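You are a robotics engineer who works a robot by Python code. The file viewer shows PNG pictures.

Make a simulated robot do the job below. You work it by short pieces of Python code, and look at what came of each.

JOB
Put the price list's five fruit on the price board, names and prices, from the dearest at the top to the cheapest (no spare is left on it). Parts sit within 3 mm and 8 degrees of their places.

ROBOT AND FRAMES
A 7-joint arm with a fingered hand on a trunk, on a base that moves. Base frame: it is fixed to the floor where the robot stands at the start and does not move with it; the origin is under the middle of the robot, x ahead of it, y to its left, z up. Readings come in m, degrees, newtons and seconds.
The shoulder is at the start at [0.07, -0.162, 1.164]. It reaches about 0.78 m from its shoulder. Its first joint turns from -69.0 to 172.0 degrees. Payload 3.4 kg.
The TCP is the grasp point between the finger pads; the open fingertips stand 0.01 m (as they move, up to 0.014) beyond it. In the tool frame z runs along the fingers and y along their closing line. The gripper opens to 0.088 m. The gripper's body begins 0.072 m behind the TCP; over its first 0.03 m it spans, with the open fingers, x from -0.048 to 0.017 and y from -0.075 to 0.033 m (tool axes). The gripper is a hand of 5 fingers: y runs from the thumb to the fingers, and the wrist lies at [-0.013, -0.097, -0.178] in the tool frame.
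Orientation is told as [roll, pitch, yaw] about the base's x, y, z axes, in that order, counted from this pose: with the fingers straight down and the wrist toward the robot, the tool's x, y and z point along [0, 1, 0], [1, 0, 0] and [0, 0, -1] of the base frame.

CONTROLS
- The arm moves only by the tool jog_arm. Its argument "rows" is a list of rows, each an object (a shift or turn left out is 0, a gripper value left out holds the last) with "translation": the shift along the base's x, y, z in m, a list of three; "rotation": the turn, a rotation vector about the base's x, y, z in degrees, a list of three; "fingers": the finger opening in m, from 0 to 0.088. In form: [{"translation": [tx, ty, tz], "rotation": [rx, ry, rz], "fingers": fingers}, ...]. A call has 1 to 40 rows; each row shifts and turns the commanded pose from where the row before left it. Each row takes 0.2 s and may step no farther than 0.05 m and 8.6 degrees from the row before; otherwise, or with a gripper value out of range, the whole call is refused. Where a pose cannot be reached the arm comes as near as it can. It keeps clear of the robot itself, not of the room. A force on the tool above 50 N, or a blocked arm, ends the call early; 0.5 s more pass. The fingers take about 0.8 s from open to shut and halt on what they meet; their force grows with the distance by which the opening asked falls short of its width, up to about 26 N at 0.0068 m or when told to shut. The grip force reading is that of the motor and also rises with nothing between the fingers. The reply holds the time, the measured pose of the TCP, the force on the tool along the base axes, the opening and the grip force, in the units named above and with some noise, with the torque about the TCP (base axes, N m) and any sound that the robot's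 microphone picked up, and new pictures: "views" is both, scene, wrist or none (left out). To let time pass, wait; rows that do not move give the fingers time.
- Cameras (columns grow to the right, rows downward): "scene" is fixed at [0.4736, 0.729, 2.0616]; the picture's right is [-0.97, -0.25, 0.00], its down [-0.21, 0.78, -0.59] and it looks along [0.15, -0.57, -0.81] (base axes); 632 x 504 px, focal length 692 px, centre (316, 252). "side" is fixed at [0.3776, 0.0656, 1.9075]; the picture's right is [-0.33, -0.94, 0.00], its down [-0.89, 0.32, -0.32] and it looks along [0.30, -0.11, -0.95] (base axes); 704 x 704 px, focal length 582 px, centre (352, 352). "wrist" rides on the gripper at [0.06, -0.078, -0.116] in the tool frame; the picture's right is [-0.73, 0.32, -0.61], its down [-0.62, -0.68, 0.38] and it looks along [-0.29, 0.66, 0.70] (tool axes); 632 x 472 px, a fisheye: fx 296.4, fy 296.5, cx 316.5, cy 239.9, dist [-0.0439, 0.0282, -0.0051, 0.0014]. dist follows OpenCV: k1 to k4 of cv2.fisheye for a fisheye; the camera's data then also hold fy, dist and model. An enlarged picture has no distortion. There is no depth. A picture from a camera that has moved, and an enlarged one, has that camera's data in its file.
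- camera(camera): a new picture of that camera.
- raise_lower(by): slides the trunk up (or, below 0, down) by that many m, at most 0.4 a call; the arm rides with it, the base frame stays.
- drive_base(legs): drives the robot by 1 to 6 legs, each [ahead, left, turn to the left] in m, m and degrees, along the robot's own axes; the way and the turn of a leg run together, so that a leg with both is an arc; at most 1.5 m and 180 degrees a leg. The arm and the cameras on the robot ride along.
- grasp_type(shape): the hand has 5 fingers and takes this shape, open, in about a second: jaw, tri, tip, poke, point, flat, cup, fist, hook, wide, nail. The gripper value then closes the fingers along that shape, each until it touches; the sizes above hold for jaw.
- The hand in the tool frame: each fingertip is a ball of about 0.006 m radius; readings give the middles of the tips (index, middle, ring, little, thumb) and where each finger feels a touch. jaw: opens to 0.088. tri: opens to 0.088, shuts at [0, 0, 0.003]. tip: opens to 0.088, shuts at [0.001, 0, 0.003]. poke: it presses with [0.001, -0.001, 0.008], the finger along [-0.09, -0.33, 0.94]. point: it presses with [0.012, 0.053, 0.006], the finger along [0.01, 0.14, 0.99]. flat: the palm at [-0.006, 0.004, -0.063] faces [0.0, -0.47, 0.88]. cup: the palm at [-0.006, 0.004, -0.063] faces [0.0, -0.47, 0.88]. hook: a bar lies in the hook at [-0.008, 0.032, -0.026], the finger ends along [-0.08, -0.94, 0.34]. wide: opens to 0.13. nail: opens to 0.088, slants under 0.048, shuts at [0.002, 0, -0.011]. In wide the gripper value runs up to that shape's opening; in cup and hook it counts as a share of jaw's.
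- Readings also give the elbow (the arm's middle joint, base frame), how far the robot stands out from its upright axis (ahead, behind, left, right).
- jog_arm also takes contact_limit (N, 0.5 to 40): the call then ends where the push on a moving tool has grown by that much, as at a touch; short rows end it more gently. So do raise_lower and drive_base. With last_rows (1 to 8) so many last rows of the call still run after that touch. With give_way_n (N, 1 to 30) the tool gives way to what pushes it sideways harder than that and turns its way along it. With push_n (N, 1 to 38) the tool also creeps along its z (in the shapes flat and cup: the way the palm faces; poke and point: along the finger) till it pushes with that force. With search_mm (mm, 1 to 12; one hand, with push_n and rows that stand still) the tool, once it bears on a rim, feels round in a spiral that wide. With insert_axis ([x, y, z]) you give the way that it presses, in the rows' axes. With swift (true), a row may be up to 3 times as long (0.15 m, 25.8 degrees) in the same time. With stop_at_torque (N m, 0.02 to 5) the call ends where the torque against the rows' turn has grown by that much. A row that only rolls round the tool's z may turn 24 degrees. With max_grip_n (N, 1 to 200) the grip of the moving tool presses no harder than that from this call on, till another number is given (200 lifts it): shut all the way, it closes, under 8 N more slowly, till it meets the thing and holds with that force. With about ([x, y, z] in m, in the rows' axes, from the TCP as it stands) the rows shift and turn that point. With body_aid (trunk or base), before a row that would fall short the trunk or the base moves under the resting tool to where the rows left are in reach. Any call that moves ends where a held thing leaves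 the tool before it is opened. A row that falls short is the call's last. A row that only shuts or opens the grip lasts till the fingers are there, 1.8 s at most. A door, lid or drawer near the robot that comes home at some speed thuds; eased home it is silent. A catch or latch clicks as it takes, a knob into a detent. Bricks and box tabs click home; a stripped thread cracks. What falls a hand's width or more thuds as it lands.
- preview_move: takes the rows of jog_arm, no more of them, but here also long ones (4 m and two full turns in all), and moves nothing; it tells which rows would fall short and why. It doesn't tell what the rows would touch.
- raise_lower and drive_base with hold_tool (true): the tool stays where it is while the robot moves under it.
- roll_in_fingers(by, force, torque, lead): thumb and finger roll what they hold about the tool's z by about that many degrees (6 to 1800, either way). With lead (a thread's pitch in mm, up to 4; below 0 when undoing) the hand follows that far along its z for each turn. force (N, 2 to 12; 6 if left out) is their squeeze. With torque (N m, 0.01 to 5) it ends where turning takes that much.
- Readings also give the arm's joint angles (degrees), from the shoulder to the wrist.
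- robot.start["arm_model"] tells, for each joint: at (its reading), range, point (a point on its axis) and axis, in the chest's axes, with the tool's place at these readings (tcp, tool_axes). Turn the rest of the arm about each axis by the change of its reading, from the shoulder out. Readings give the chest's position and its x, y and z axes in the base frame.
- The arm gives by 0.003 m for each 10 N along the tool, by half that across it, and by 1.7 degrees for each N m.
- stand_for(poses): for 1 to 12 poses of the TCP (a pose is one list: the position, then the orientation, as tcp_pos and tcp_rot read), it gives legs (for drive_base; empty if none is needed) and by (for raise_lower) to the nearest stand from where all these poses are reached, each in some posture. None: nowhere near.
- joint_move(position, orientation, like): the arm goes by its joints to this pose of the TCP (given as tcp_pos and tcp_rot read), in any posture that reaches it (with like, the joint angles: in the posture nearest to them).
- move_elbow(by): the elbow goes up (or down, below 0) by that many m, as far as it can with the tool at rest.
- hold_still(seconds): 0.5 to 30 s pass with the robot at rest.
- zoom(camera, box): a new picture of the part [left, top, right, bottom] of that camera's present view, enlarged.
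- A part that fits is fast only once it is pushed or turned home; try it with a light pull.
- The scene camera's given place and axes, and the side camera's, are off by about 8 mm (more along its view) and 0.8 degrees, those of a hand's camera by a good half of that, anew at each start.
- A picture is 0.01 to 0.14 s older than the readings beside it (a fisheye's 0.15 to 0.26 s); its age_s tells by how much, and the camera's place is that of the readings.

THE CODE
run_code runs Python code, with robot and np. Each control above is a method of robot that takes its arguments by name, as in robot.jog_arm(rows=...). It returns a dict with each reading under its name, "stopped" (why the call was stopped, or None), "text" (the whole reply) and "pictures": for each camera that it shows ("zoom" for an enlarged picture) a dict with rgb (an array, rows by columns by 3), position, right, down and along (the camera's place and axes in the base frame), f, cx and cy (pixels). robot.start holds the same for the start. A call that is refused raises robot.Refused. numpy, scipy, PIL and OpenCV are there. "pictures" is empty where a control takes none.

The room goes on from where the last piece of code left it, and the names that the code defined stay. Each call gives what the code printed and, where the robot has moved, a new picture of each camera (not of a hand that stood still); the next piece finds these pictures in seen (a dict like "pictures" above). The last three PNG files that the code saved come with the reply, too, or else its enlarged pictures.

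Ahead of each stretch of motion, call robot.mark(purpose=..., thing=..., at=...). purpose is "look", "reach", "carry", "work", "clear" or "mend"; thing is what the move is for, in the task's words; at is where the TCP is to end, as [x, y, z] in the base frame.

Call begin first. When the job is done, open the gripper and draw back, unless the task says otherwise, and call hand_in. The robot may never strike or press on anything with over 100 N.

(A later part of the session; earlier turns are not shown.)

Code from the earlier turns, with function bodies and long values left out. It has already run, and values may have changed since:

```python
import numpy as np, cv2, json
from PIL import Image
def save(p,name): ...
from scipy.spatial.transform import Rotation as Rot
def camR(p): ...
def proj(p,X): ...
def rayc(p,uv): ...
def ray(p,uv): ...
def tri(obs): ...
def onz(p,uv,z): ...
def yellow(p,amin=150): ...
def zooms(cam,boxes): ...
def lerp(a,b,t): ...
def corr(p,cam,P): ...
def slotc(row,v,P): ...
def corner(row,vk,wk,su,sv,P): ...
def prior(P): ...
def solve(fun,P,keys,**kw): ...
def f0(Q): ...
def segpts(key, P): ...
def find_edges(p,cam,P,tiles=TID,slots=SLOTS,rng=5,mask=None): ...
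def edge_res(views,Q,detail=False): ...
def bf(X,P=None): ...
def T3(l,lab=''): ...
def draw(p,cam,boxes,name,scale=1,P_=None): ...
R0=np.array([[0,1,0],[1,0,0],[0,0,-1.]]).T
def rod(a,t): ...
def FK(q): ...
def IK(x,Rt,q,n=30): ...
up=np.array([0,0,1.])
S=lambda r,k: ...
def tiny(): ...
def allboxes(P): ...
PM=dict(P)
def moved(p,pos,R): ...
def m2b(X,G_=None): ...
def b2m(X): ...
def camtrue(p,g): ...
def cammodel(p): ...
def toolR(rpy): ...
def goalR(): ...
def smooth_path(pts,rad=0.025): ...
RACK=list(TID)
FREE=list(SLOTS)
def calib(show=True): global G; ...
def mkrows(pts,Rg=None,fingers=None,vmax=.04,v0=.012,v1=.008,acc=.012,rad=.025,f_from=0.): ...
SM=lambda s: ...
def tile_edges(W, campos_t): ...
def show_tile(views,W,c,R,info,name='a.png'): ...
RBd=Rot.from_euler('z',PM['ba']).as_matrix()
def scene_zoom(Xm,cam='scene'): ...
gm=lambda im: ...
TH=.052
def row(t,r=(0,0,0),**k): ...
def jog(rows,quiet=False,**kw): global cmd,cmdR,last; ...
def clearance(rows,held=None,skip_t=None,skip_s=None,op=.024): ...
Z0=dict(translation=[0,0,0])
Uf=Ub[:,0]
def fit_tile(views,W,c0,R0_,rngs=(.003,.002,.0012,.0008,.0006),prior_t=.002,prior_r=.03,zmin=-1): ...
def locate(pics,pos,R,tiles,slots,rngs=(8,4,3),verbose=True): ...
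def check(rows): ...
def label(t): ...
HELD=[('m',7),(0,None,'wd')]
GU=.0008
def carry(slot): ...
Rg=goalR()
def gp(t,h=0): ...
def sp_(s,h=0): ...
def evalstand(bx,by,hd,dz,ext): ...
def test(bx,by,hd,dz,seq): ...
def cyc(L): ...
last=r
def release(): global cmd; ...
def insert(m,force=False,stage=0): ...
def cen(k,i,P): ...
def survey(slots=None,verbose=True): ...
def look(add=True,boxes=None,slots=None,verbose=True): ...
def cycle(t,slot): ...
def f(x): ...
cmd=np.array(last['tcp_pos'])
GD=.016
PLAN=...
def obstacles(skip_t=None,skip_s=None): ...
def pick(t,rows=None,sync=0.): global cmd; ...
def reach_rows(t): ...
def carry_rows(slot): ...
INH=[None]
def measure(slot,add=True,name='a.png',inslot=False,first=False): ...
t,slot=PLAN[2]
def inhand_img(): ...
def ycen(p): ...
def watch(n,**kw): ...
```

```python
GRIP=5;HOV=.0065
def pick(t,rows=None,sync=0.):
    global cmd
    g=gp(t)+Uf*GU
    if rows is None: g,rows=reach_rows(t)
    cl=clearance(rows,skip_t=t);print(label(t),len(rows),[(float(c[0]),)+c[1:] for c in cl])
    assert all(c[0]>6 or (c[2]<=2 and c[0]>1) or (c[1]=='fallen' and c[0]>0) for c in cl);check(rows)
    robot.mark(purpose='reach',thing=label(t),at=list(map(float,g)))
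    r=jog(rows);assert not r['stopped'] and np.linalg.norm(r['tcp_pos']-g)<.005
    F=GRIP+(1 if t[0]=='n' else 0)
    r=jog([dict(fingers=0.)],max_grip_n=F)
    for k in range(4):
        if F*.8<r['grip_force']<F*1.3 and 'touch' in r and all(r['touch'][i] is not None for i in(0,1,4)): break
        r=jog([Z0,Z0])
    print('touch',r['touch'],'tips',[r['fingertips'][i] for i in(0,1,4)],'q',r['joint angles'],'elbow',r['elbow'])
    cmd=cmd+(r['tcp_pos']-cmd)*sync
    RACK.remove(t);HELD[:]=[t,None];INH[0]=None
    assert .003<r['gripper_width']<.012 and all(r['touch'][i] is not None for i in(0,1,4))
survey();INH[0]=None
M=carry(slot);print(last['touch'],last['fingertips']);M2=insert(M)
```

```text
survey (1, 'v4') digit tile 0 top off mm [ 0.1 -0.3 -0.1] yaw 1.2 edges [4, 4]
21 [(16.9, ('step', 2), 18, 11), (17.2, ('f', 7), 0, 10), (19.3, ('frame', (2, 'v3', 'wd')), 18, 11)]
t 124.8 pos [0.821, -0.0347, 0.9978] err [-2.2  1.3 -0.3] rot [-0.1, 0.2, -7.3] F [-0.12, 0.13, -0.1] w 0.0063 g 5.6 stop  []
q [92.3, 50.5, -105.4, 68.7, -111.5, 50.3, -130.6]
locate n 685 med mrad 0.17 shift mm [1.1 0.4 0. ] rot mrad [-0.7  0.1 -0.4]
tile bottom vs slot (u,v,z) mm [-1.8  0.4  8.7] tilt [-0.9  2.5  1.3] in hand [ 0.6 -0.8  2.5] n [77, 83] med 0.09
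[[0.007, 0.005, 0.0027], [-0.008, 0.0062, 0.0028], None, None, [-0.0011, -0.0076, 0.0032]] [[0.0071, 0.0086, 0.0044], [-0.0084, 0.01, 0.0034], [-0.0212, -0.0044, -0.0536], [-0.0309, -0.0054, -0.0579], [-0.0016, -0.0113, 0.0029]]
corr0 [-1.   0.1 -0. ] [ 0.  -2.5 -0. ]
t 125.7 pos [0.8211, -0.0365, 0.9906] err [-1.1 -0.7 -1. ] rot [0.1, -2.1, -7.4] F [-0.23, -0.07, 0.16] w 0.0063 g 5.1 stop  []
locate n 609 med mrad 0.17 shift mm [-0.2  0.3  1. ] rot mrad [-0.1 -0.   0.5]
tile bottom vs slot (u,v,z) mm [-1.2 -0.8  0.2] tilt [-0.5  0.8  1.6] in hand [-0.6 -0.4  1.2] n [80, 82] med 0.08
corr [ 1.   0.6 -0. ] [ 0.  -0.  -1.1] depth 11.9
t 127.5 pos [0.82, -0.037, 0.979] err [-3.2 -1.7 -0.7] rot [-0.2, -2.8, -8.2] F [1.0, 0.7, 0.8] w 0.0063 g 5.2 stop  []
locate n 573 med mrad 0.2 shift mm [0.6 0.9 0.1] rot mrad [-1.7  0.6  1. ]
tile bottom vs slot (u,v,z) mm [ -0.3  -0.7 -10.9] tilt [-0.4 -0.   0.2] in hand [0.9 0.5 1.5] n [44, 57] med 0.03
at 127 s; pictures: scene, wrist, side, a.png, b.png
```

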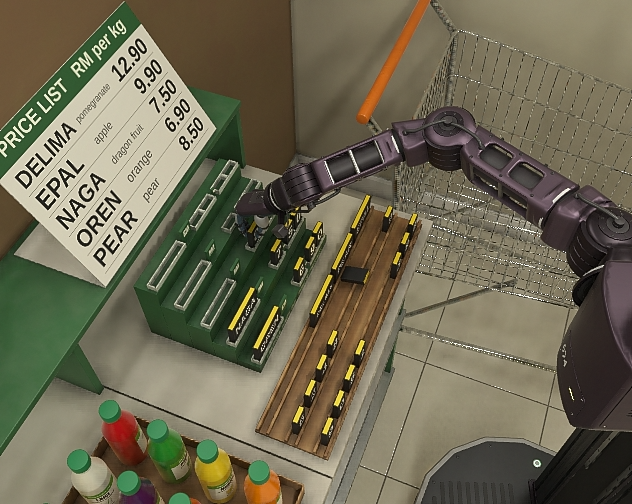

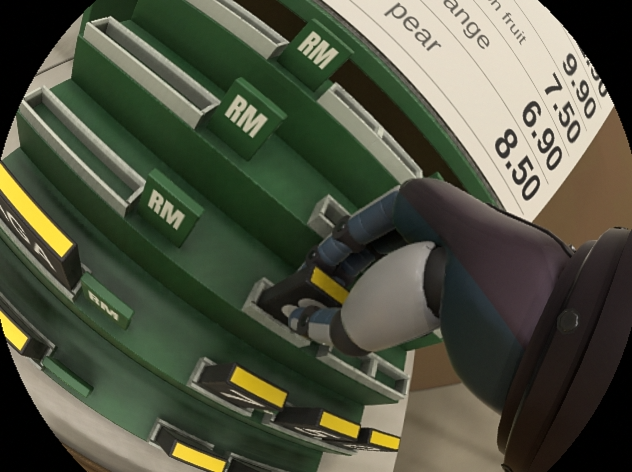

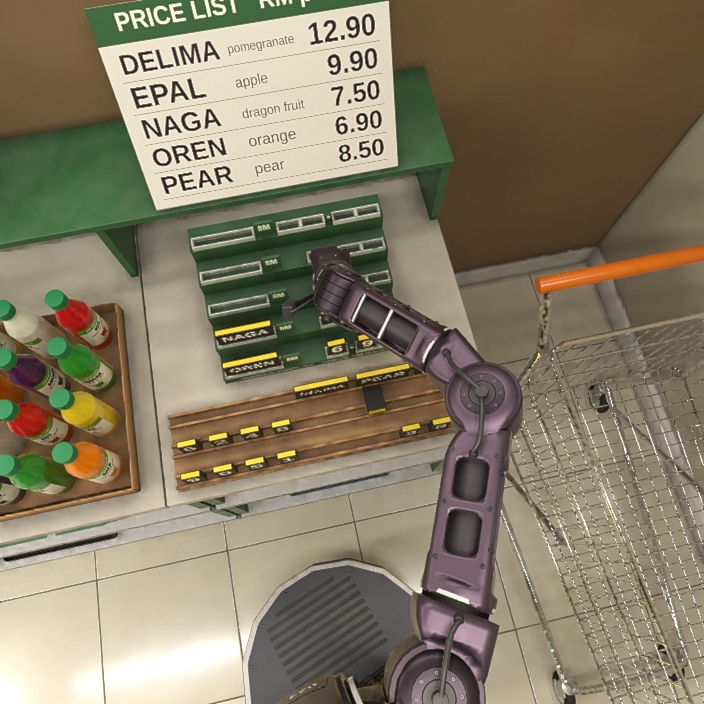

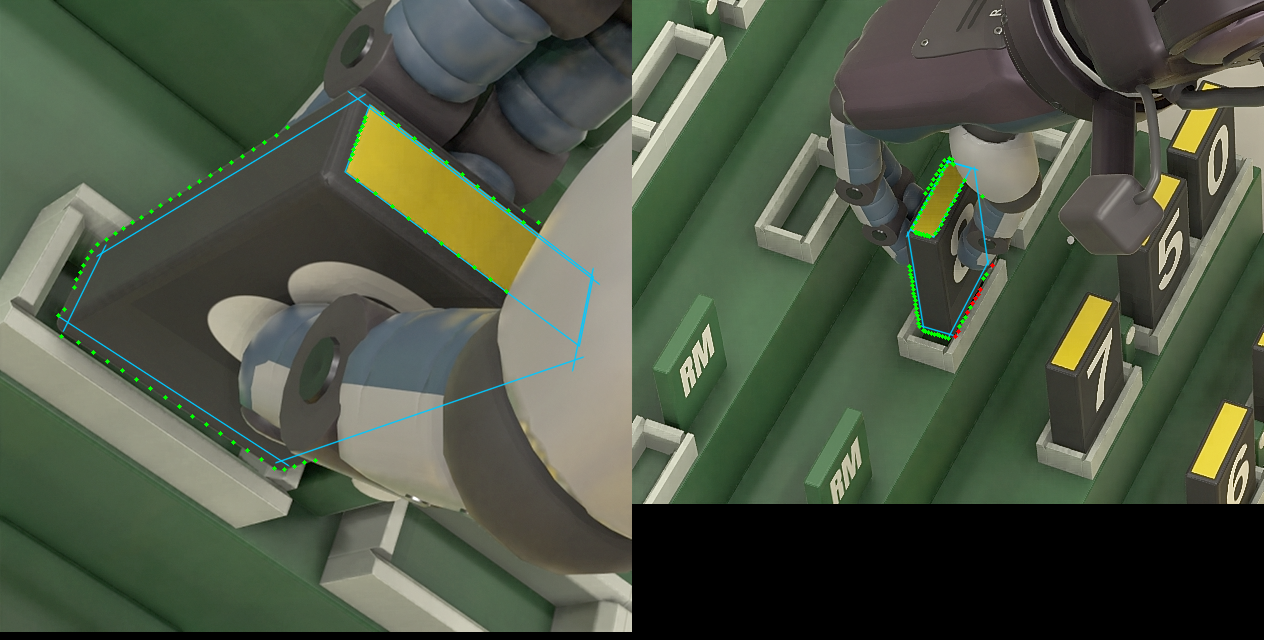

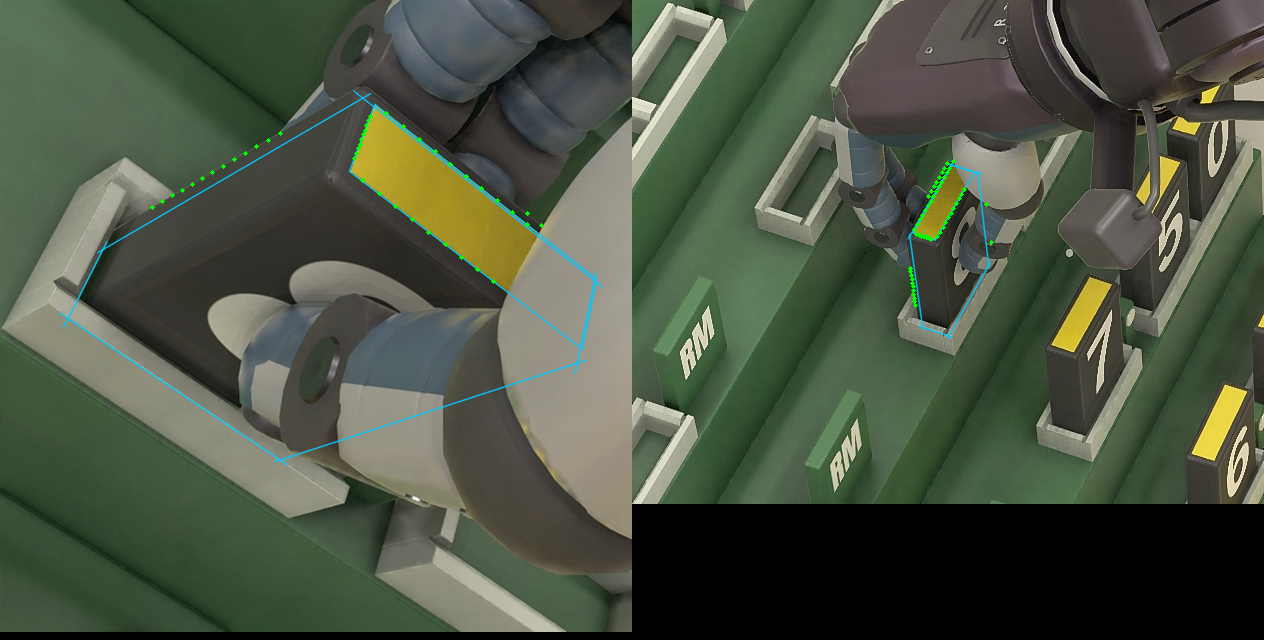

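```python
cycle(*PLAN[1])
```

```text
t 129.0 pos [0.8213, -0.0361, 0.9787] err [-1.9 -0.8 -1. ] rot [-0.2, -2.9, -8.2] F [-0.42, 0.25, 0.5] w 0.0225 g 0.0 stop  []
===== name plate PEAR (2, 'vn', 'wn')
name plate PEAR 13 [(2.8, 'fallen', 13, 6), (3.9, ('frame', (3, None, 'wd')), 0, 2), (4.9, ('tile', (2, None, 'wd')), 1, 6)]
t 132.0 pos [0.6528, -0.0859, 0.8938] err [-0.5  0.9 -0.6] rot [-0.2, -0.2, -7.5] F [-0.5, 0.5, -0.2] w 0.0222 g 0.1 stop  []
t 133.6 pos [0.6528, -0.086, 0.8938] err [-0.5  0.8 -0.6] rot [-0.3, -0.2, -7.5] F [0.25, -0.15, 0.31] w 0.007 g 5.7 stop  []
touch [[0.0073, 0.0045, 0.0025], [-0.0068, 0.0051, 0.0027], None, None, [0.0002, -0.0071, 0.0027]] tips [[0.0073, 0.0092, 0.0032], [-0.0072, 0.009, 0.0033], [0.0012, -0.0106, 0.0035]] q [80.0, 76.4, -111.8, 108.3, -146.7, 47.0, -98.3] elbow [0.382, -0.2299, 1.2046]
 survey (2, None) digit tile 8 top off mm [-0.4 -0.4 -0.1] yaw 0.3 edges [4, 4]
21 [(2.6, 'fallen', 0, 6), (5.9, ('RM', 2), 18, 25), (11.0, ('n', 2), 3, 23)]
Traceback (most recent call last):
  File "code55", line 2, in <module>
    cycle(*PLAN[1])
    ~~~~~^^^^^^^^^^
  File "code47", line 7, in cycle
    pick(t,sync=.25);survey();m=carry(slot);globals()['M']=m;globals()['M2']=insert(m)
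                                ~~~~~^^^^^^
  File "code39", line 49, in carry
    assert cl[0][0]>4;check(rows)
           ^^^^^^^^^^
AssertionError
at 134 s; pictures: scene, wrist, side, 595_zoom.png, 596_zoom.png
```

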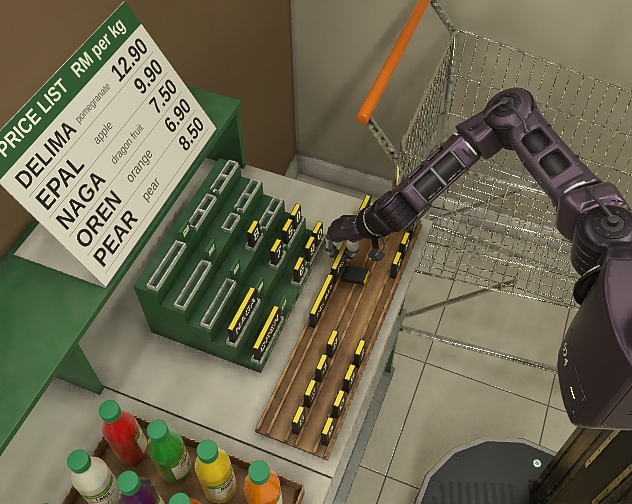

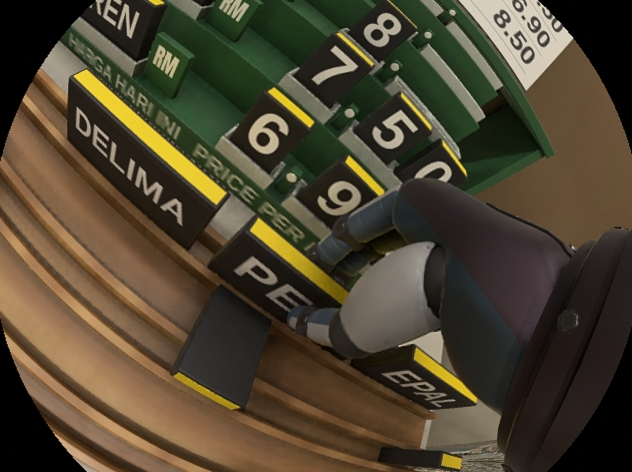

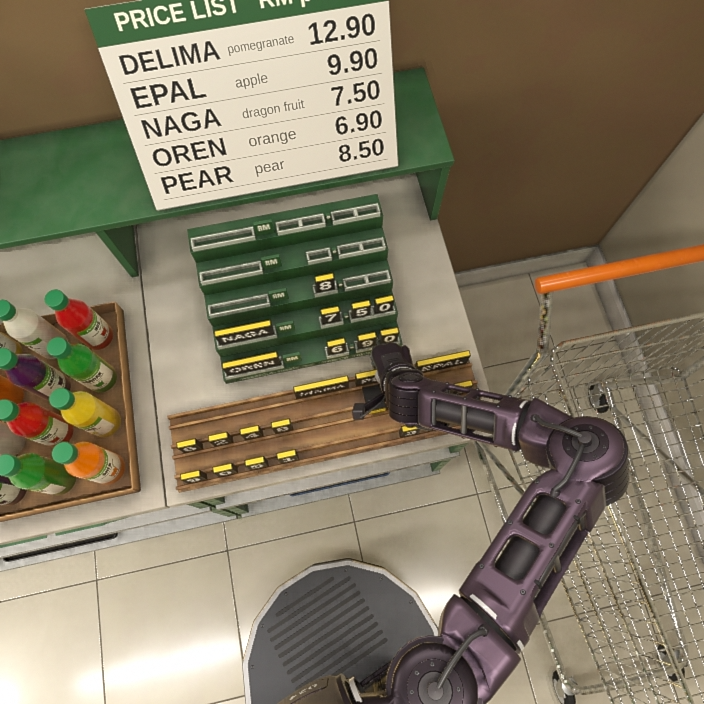

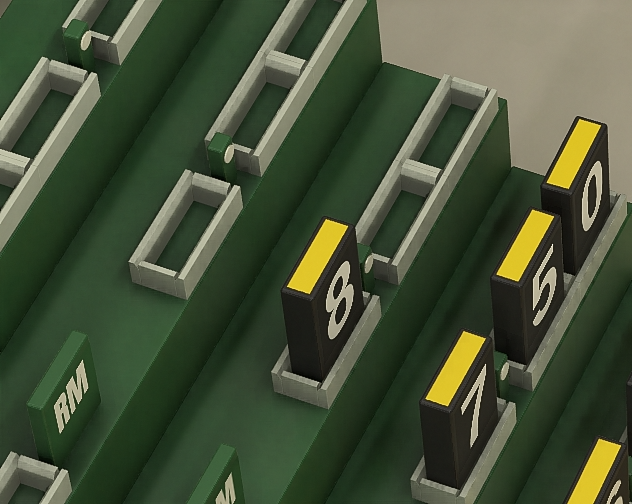

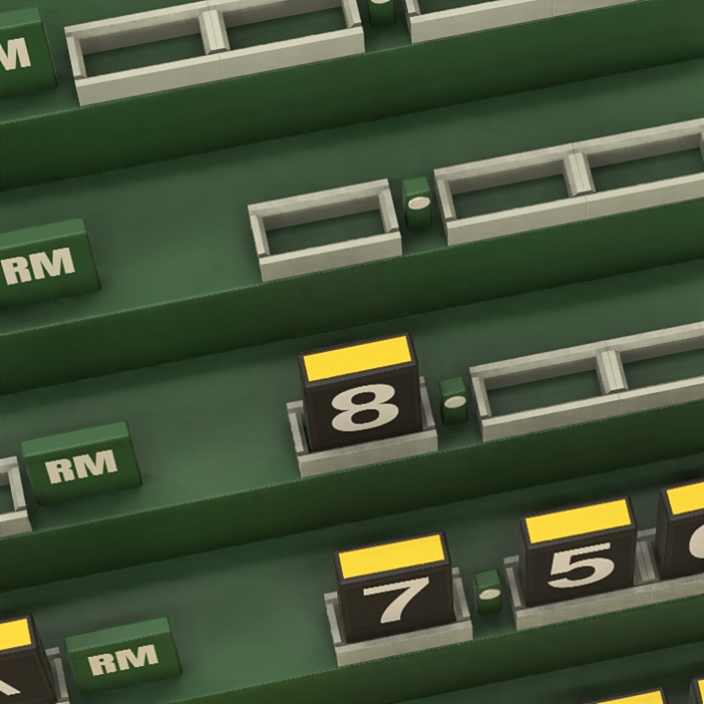

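```python
def carry(slot):
    t=HELD[0];HELD[1]=slot;hov,rows=carry_rows(slot);cl=clearance(rows,held=.1 if t[0]=='n' else .034,skip_s=slot);print(len(rows),[(float(c[0]),)+c[1:] for c in cl])
    assert all(c[0]>4 or c[2]==0 for c in cl);check(rows)
    robot.mark(purpose='carry',thing=label(t)+' to its slot on the price board',at=list(map(float,hov-up*(HOV+.011))))
    r=jog(rows);assert not r['stopped'];print('q',r['joint angles'])
    return measure(slot,name='a.png')
M=carry(PLAN[1][1]);M2=insert(M)
```

```text
21 [(2.6, 'fallen', 0, 6), (5.9, ('RM', 2), 18, 25), (11.0, ('n', 2), 3, 23)]
t 137.9 pos [0.8424, 0.1223, 0.9948] err [-0.1  2.4 -3.3] rot [-0.2, 0.1, -7.4] F [0.47, -0.01, -0.48] w 0.0057 g 5.9 stop  []
q [89.2, 28.7, -101.9, 58.5, -116.7, 57.5, -118.8]
locate n 423 med mrad 0.13 shift mm [0.3 0.7 0.2] rot mrad [-0.5  0.4 -0.1]
tile bottom vs slot (u,v,z) mm [-1.8  1.1  5.6] tilt [-0.8  2.2 -0. ] in hand [-1.3 -1.4  2.4] n [187, 169] med 0.05
corr0 [ 0.2 -0.5 -0. ] [ 0.8 -2.2  0. ]
t 138.9 pos [0.8424, 0.1205, 0.9941] err [-0.2  1.  -0.7] rot [0.8, -1.9, -7.3] F [-0.59, -0.09, -0.43] w 0.0057 g 6.0 stop  []
locate n 382 med mrad 0.15 shift mm [1.1 0.8 0.7] rot mrad [-1.   1.4  2. ]
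tile bottom vs slot (u,v,z) mm [0.8 0.9 3.6] tilt [ 0.2  0.2 -0. ] in hand [-0.3 -0.4  1.2] n [186, 161] med 0.04
corr [-0.8 -0.7 -0. ] [-0. -0.  0.] depth 15.2
t 140.7 pos [0.8412, 0.1192, 0.9819] err [-0.5  0.3 -0. ] rot [0.7, -2.0, -7.3] F [0.4, 0.4, 0.2] w 0.0058 g 6.1 stop stopped in row 7: the force on the tool  []
locate n 375 med mrad 0.13 shift mm [ 0.9  0.4 -0.3] rot mrad [-1.3  1.2 -1.4]
tile bottom vs slot (u,v,z) mm [-0.2  0.1 -7.3] tilt [-0.5 -1.8  0.1] in hand [-0.3  0.2  2.3] n [120, 98] med 0.1
at 141 s; pictures: scene, wrist, side, a.png, b.png
```

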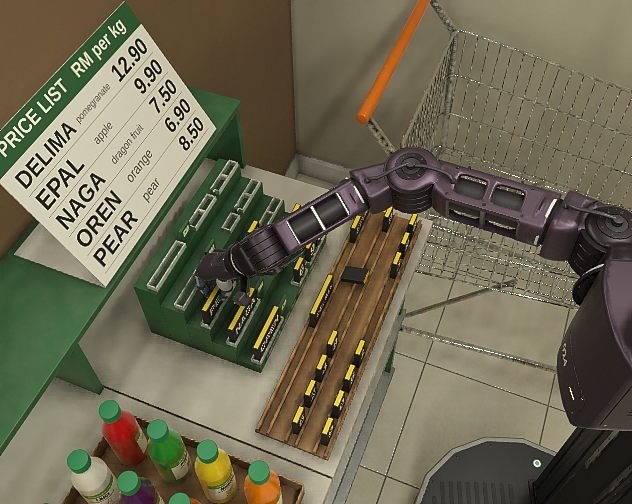

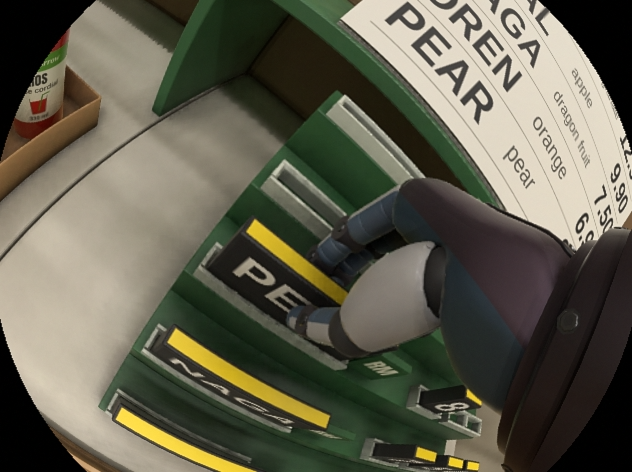

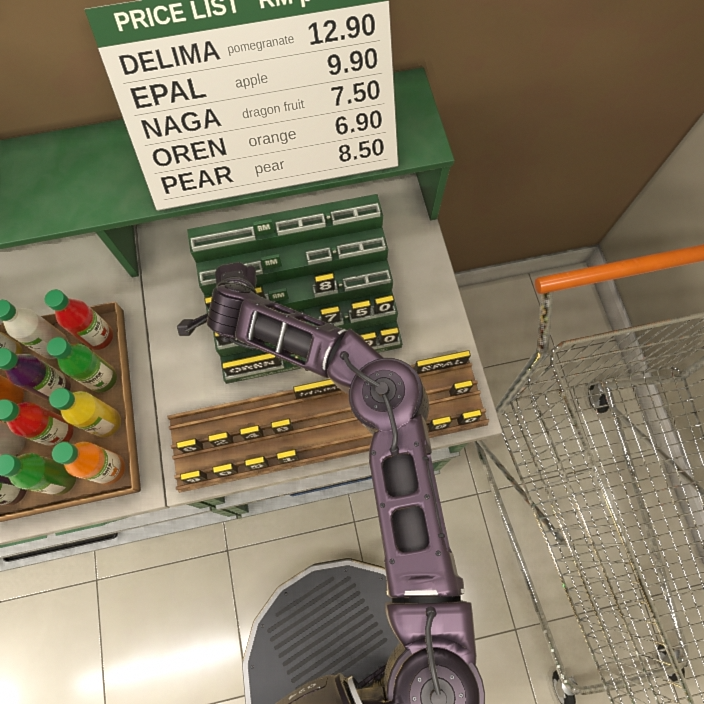

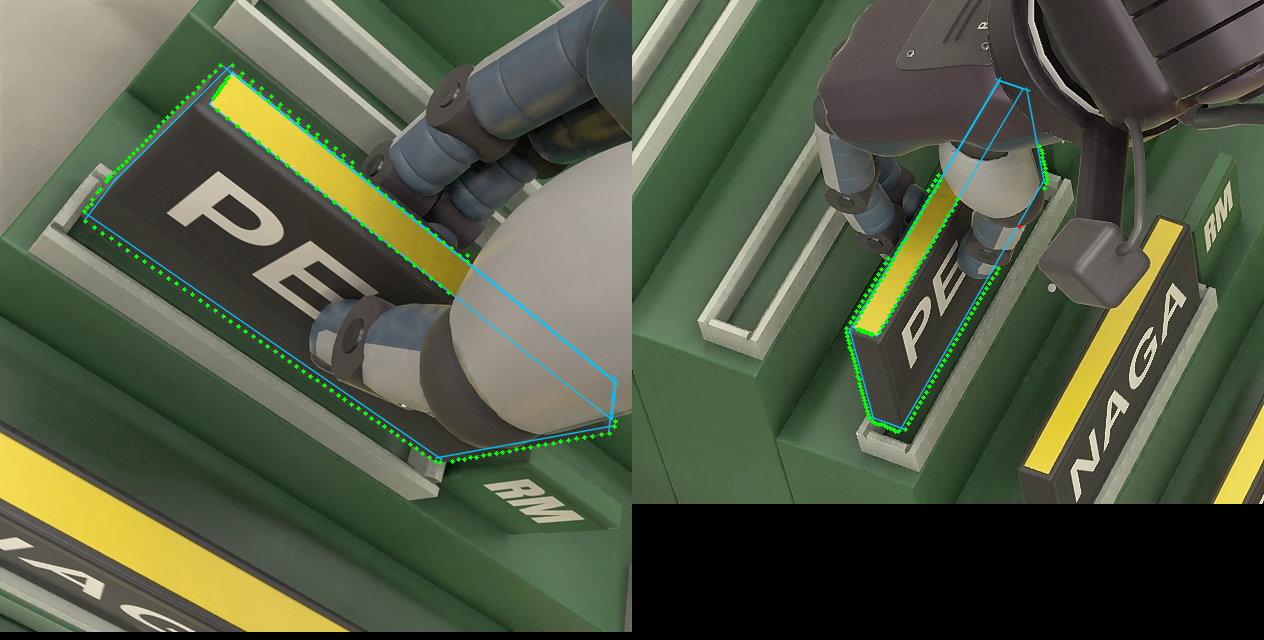

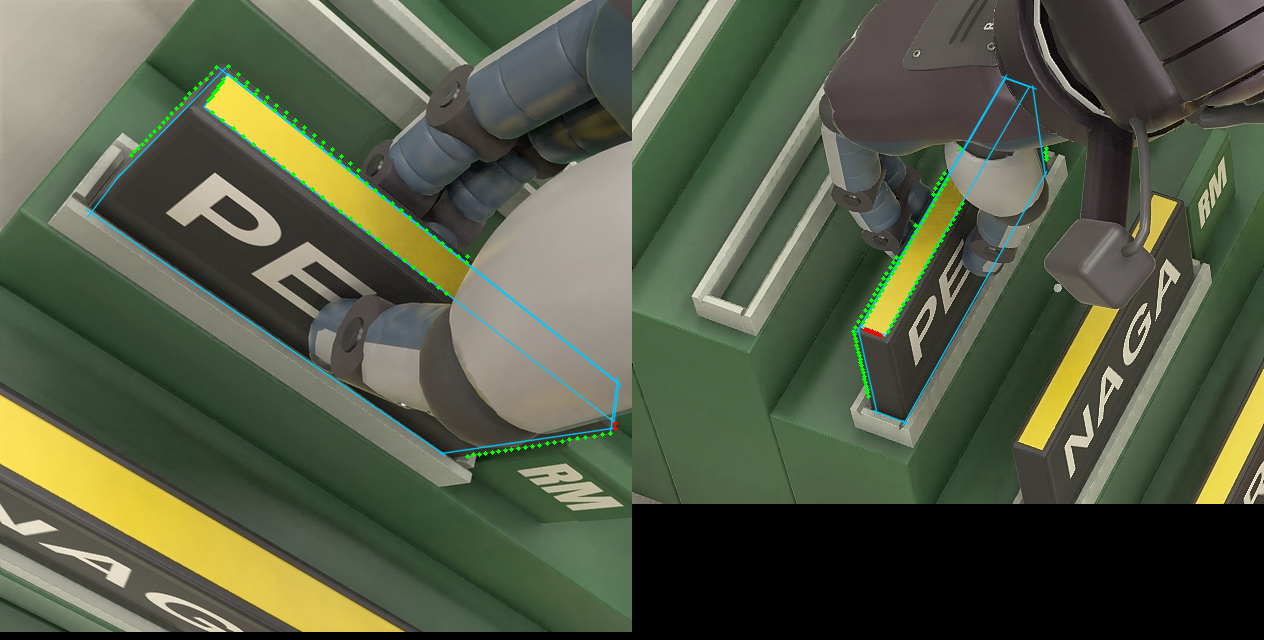

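```python
def seat():
    global M2
    d=M2[3];rem=d[2]*1000+10.8
    if rem>1.8:
        assert d[2]<-.004 and np.abs(M2[4]).max()<3
        jog([row((0,0,-rem*.6)),row((0,0,-rem*.4)),Z0],contact_limit=5);M2=measure(HELD[1],add=False,inslot=True,name='b.png')
def cycle(t,slot):
    if HELD:
        seat();assert M2[3][2]<-.0085 and np.abs(M2[4]).max()<4 and HELD[1] is not None,'not seated'
        release()
    print('=====',label(t),slot)
    pick(t,sync=.25);survey();m=carry(slot);globals()['M']=m;globals()['M2']=insert(m)
cycle(*PLAN[3])
```

```text
t 141.5 pos [0.8403, 0.12, 0.9788] err [-1.4  1.1  0.4] rot [0.7, -2.0, -7.3] F [1.3, -0.3, 0.3] w 0.0058 g 6.3 stop  []
locate n 366 med mrad 0.13 shift mm [-0.3  0.3  0.5] rot mrad [-1.2  1.3 -0.9]
tile bottom vs slot (u,v,z) mm [ -0.4   0.5 -10.5] tilt [-0.4 -1.6  0. ] in hand [ 0.6 -0.1  2.2] n [120, 105] med 0.04
t 142.9 pos [0.8398, 0.1204, 0.9783] err [-1.9  1.5 -0.1] rot [0.7, -2.0, -7.3] F [0.01, -0.41, 0.18] w 0.0239 g 0.0 stop  []
===== digit tile 5 (2, 'v3', 'wd')
digit tile 5 15 [(4.6, ('frame', (3, 'vn', 'wn')), 0, 2), (5.6, ('tile', (2, 'vn', 'wn')), 1, 6), (7.3, ('step', 3), 0, 2)]
t 146.3 pos [0.5743, 0.1767, 0.8958] err [-0.7  1.2  1.4] rot [0.1, 0.1, -7.3] F [-0.2, 0.2, 0.9] w 0.0239 g 0.1 stop  []
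t 147.4 pos [0.5743, 0.1768, 0.896] err [-0.7  1.3  1.6] rot [0.1, 0.1, -7.3] F [0.11, 0.1, 0.34] w 0.0084 g 5.3 stop  []
touch [[0.0071, 0.0046, 0.0031], [-0.0073, 0.0036, 0.0042], None, None, [-0.0005, -0.0089, 0.0011]] tips [[0.0067, 0.0095, 0.0028], [-0.0071, 0.0075, 0.0042], [0.0001, -0.0128, 0.002]] q [95.8, 25.6, -134.8, 122.6, -143.1, 76.1, -43.9] elbow [0.5323, -0.014, 1.2406]
 survey (2, 'vn') name plate PEAR top off mm [-0.2  0.5 -0.2] yaw 0.0 edges [4, 4]
24 [(7.8, ('frame', (2, 'v4', 'wd')), 21, 11), (16.9, ('step', 2), 21, 11), (17.7, ('f', 3), 0, 10)]
t 152.4 pos [0.813, -0.0901, 0.9981] err [-3.3  1.5  0. ] rot [0.1, 0.1, -7.3] F [0.17, -0.15, -0.02] w 0.0068 g 5.1 stop  []
q [98.7, 54.8, -118.0, 67.5, -102.6, 42.2, -136.6]
locate n 765 med mrad 0.2 shift mm [-0.2  0.6  0.3] rot mrad [-1.5 -0.3  1.3]
tile bottom vs slot (u,v,z) mm [-1.8  1.5  5.2] tilt [1.3 0.3 1.2] in hand [ 1.7  0.  -1.2] n [75, 89] med 0.03
corr0 [ 0.1 -0.9 -0. ] [-0. -0. -0.]
t 153.5 pos [0.8135, -0.0911, 0.9944] err [-2.7  1.4 -0.6] rot [0.1, 0.1, -7.3] F [0.31, 0.06, -0.31] w 0.0067 g 5.2 stop  []
locate n 757 med mrad 0.21 shift mm [-0.2  0.2 -0.3] rot mrad [-0.6  0.2 -1.7]
tile bottom vs slot (u,v,z) mm [-1.2  0.8  2.6] tilt [ 1.1 -0.3  0.6] in hand [ 1.7  0.3 -0.2] n [73, 90] med 0.04
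corr [ 0.5 -0.6  0. ] [-0.  0. -0.] depth 14.1
t 155.1 pos [0.814, -0.0924, 0.9816] err [-2.6  0.7  0.7] rot [0.1, 0.1, -7.3] F [0.2, 1.1, 0.1] w 0.0073 g 5.1 stop  []
locate n 659 med mrad 0.22 shift mm [ 0.4 -0.1  1.2] rot mrad [ 1.3 -0.1  1.4]
tile bottom vs slot (u,v,z) mm [-0.7 -0.1 -9.3] tilt [ 0.6  0.2 -1.5] in hand [1.5 0.7 0.6] n [50, 50] med 0.08
at 155 s; pictures: scene, wrist, side, a.png, b.png
```

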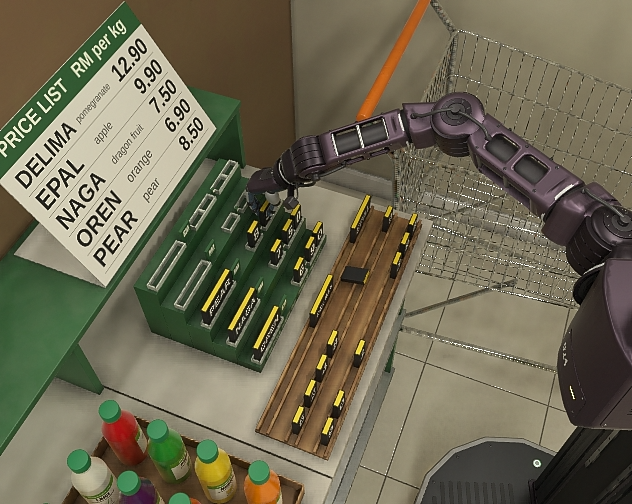

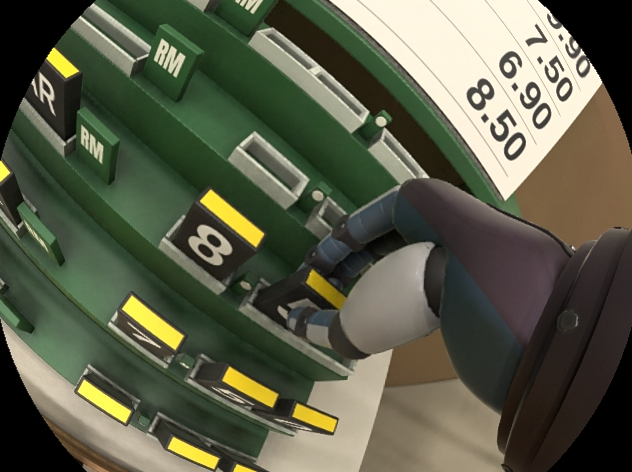

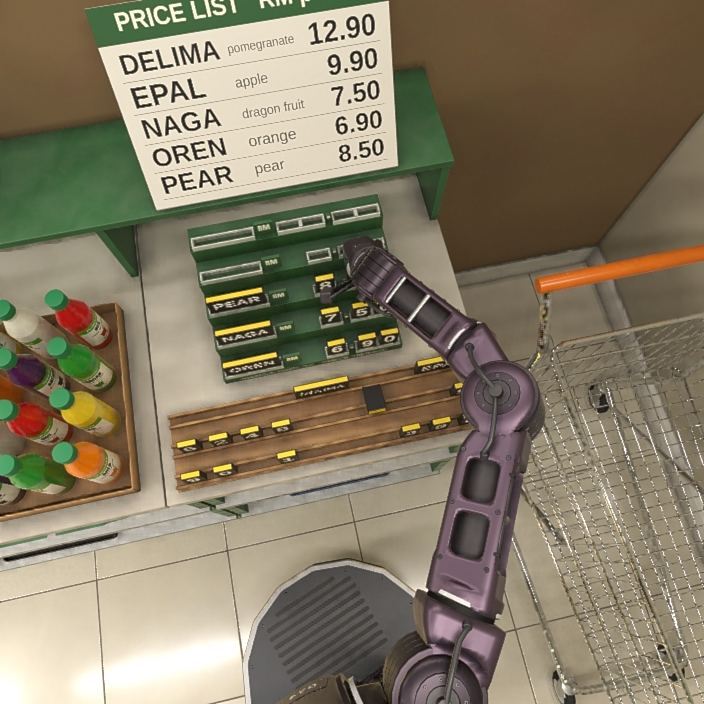

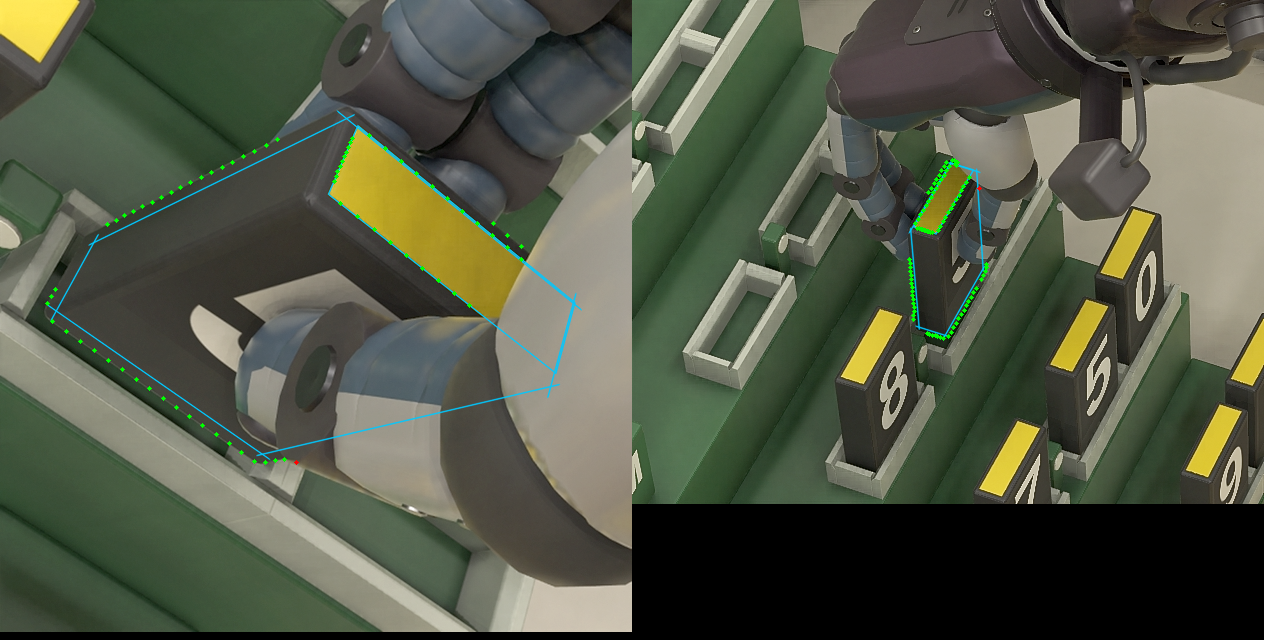

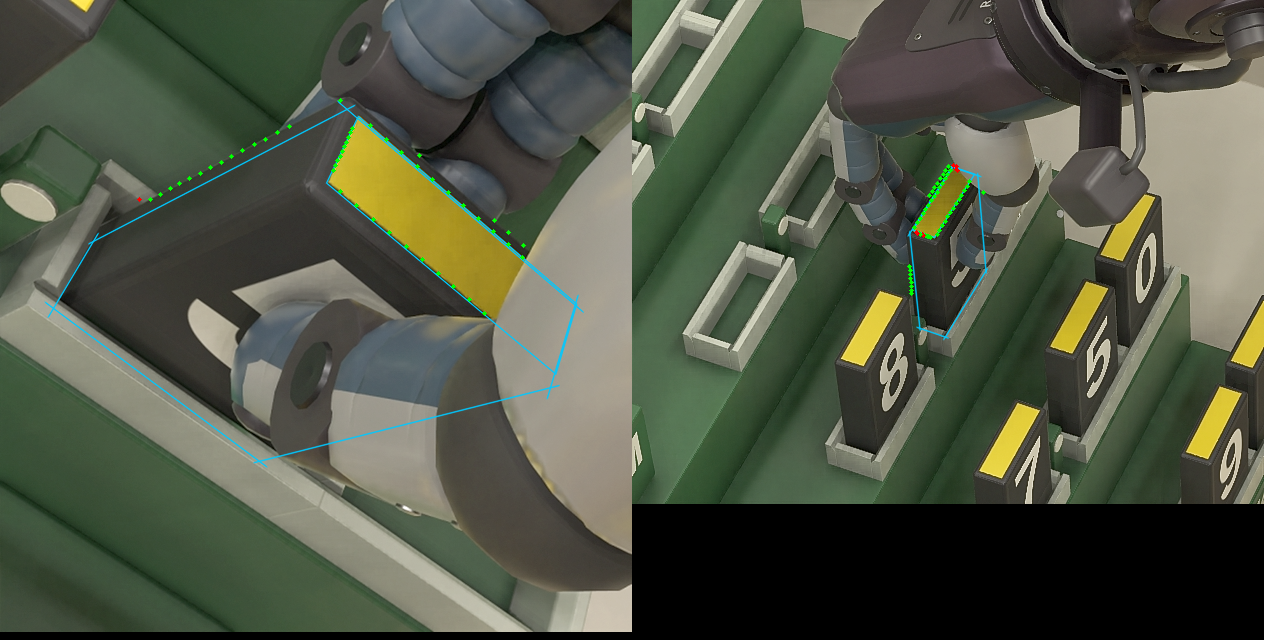

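```python
cmd=cmd+np.array([-.0008,.0004,0])
cycle(*PLAN[4])
```

```text
t 156.7 pos [0.8149, -0.0923, 0.983] err [-0.9  0.4  2.1] rot [0.1, 0.0, -7.3] F [-0.91, 0.34, 0.21] w 0.0235 g 0.1 stop  []
===== digit tile 0 (2, 'v4', 'wd')
digit tile 0 16 [(4.2, ('frame', (3, 'v3', 'wd')), 0, 2), (5.0, ('tile', (2, 'v3', 'wd')), 1, 6), (9.1, ('step', 3), 0, 2)]
t 160.9 pos [0.5246, -0.2088, 0.8958] err [-3.  -2.   1.5] rot [0.0, 0.2, -7.3] F [-0.1, 0.0, 0.2] w 0.0242 g 0.2 stop  []
t 162.4 pos [0.5244, -0.2088, 0.8959] err [-3.2 -2.   1.6] rot [0.0, 0.2, -7.3] F [-0.11, 0.02, 0.29] w 0.0066 g 4.5 stop  []
touch [[0.007, 0.0051, 0.0036], [-0.0069, 0.0047, 0.0035], None, None, [0.0002, -0.0067, 0.0024]] tips [[0.0062, 0.0085, 0.0045], [-0.0074, 0.0102, 0.0032], [0.0005, -0.0109, 0.0037]] q [111.6, 115.0, -136.9, 116.1, -137.3, 39.9, -136.3] elbow [0.1929, -0.2665, 1.1699]
 survey (2, 'v3') digit tile 5 top off mm [-0.2 -0.  -0.1] yaw -0.3 edges [4, 4]
22 [(6.4, ('tile', (2, 'v3', 'wd')), 16, 23), (7.4, ('frame', (2, 'v3', 'wd')), 19, 23), (16.9, ('step', 2), 19, 11)]
t 167.6 pos [0.8126, -0.1328, 0.996] err [ 1.5  0.5 -2.1] rot [0.0, 0.2, -7.4] F [0.13, 0.01, -0.36] w 0.0067 g 4.7 stop  []
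q [98.4, 57.6, -117.8, 62.8, -96.1, 40.8, -147.1]
locate n 832 med mrad 0.25 shift mm [1.7 1.3 0.2] rot mrad [-1.4 -0.9 -0.1]
tile bottom vs slot (u,v,z) mm [0.2 3.5 7.8] tilt [-0.7  2.1  2. ] in hand [-1.1  2.5  3.4] n [45, 87] med 0.11
corr0 [-0.8 -3.1 -0. ] [ 0.  -2.1 -2. ]
t 168.8 pos [0.8111, -0.136, 0.9919] err [ 1.2  0.3 -0.5] rot [0.2, -2.0, -9.1] F [-0.2, 0.49, -0.08] w 0.0068 g 5.3 stop  []
locate n 734 med mrad 0.25 shift mm [-0.9  0.7  1.1] rot mrad [-1.1  0.5  1.2]
tile bottom vs slot (u,v,z) mm [ 0.5 -0.5 -2.9] tilt [-0.9  1.5  0.2] in hand [-1.1  1.7 -3.2] n [85, 87] med 0.04
corr [-0.2  0.7  0. ] [ 0. -0. -0.] depth 8.6
t 170.4 pos [0.8092, -0.1328, 0.9846] err [-0.6  2.9  0.8] rot [0.2, -2.0, -9.0] F [0.6, 0.3, 0.9] w 0.0071 g 5.1 stop  []
locate n 735 med mrad 0.25 shift mm [0.1 1.2 1.8] rot mrad [-0.2  1.4  0.9]
tile bottom vs slot (u,v,z) mm [  0.    0.2 -10.4] tilt [-2.2  0.4  0.1] in hand [ 0.7 -0.5 -3.5] n [56, 65] med 0.05
at 170 s; pictures: scene, wrist, side, a.png, b.png
```

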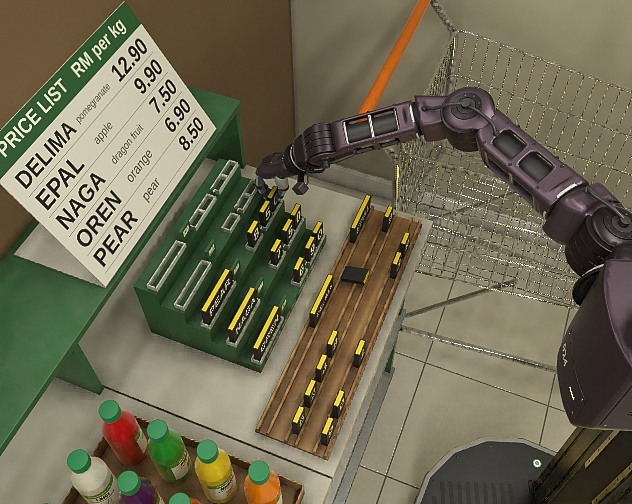

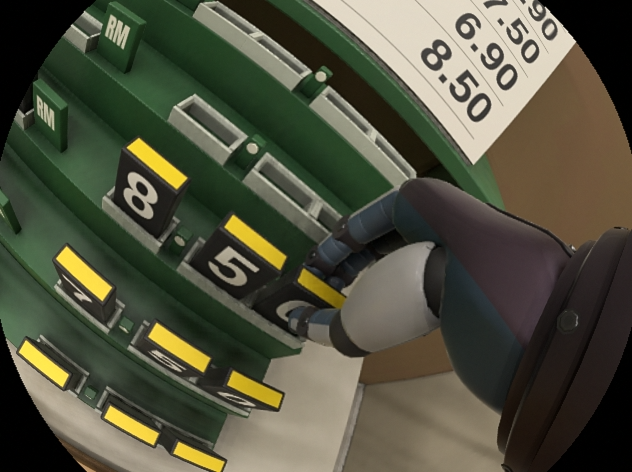

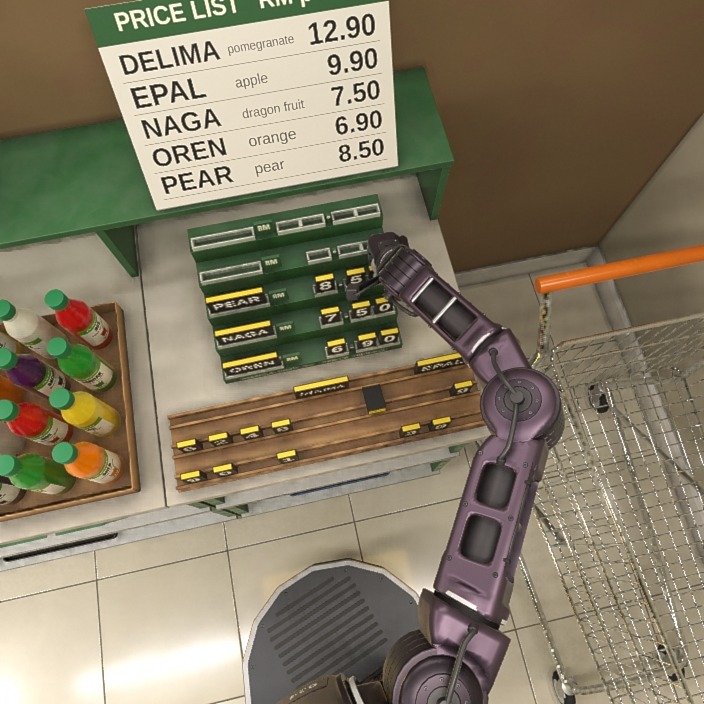

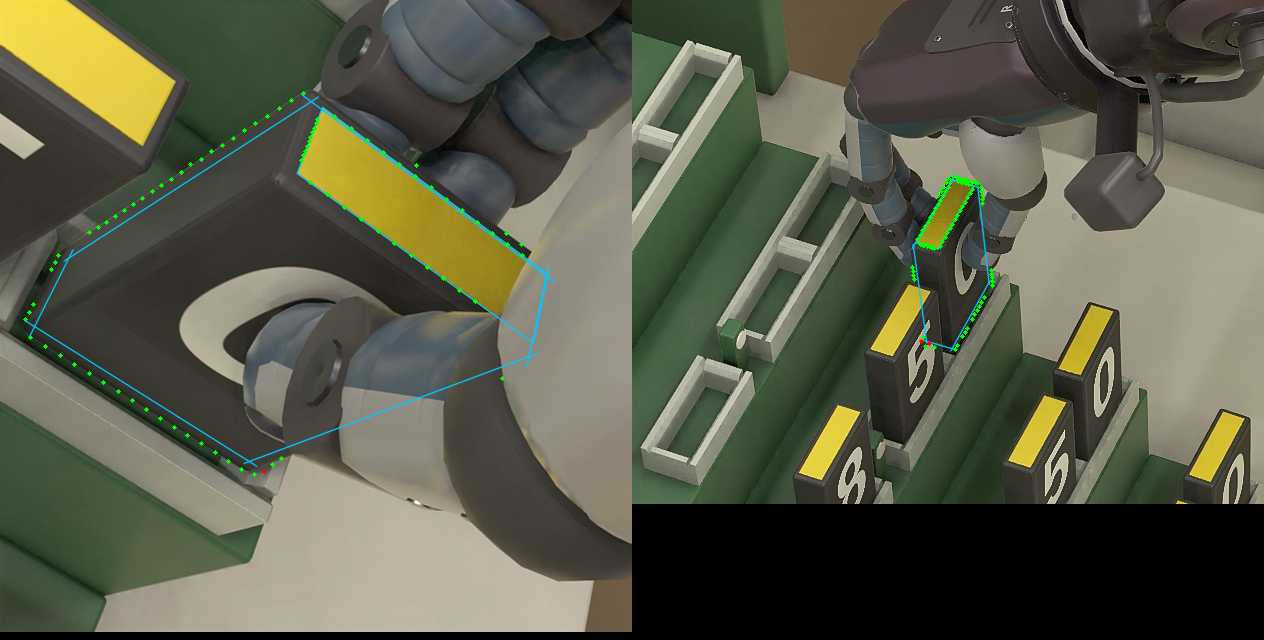

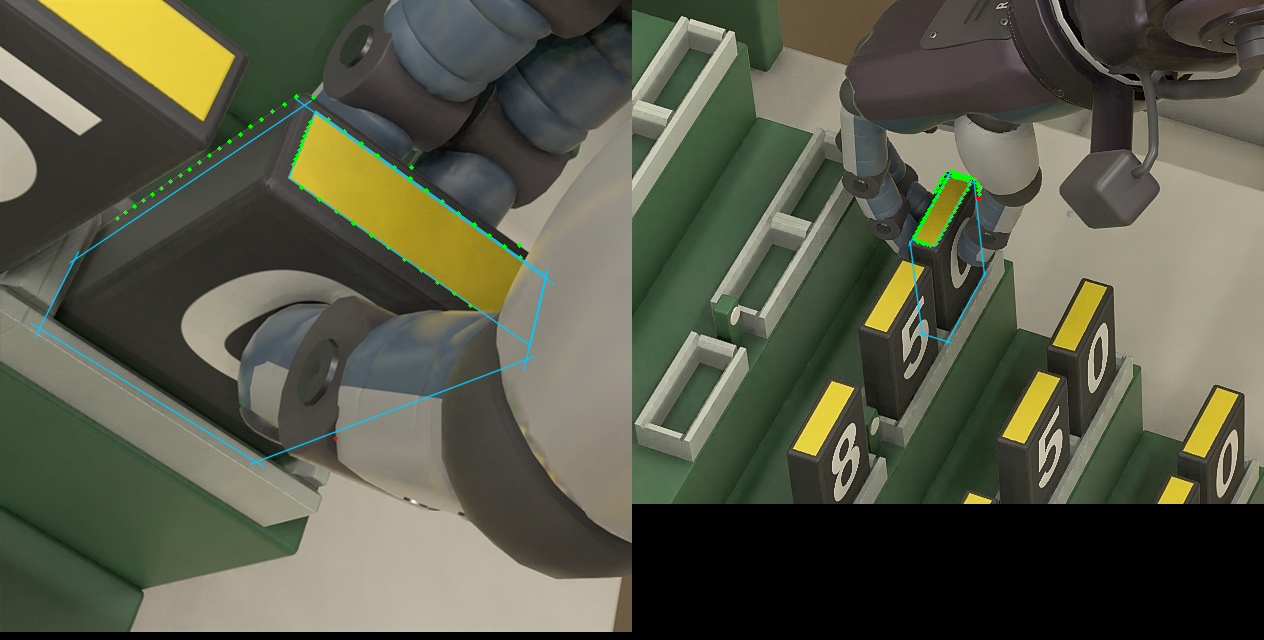

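```python
cx,cy,ch=last['robot x, y, heading'];print(last['joint angles'],last['chest position'])
for L in ([PLAN[5]],[PLAN[6],PLAN[7]],[(('f',6),(3,'v4','wd'))]):
    print(L,test(cx,cy,ch,0,[cmd+up*.05]+cyc(L)))
Rb=Rot.from_euler('z',ch,degrees=True).as_matrix()
for s in [(3,'vn','wn'),(3,None,'wd'),(3,'v3','wd'),(3,'v4','wd')]:
    q,e=IK(Rb.T@(sp_(s,.01)-last['chest position']),Rb.T@Rg,np.array(last['joint angles']),40);print(s,np.round(q),round(e,1))
tiny()
```

```text
[97.4, 58.6, -119.1, 65.9, -102.7, 37.7, -138.7] [0.1268, 0.1761, 1.2295]
[(('n', 4), (3, 'vn', 'wn'))] ok
[(('m', 9), (3, None, 'wd')), (('f', 8), (3, 'v3', 'wd'))] ok
[(('f', 6), (3, 'v4', 'wd'))] ok
(3, 'vn', 'wn') [  90.   15. -103.   24.  -99.   53. -144.] 0.0
(3, None, 'wd') [  92.   40. -104.   44.  -97.   49. -150.] 0.0
(3, 'v3', 'wd') [  91.   44. -102.   41.  -93.   48. -160.] 0.0
(3, 'v4', 'wd') [  89.   46.  -98.   35.  -90.   48. -169.] 0.0
at 170 s; pictures: scene, wrist, side, x.png
```

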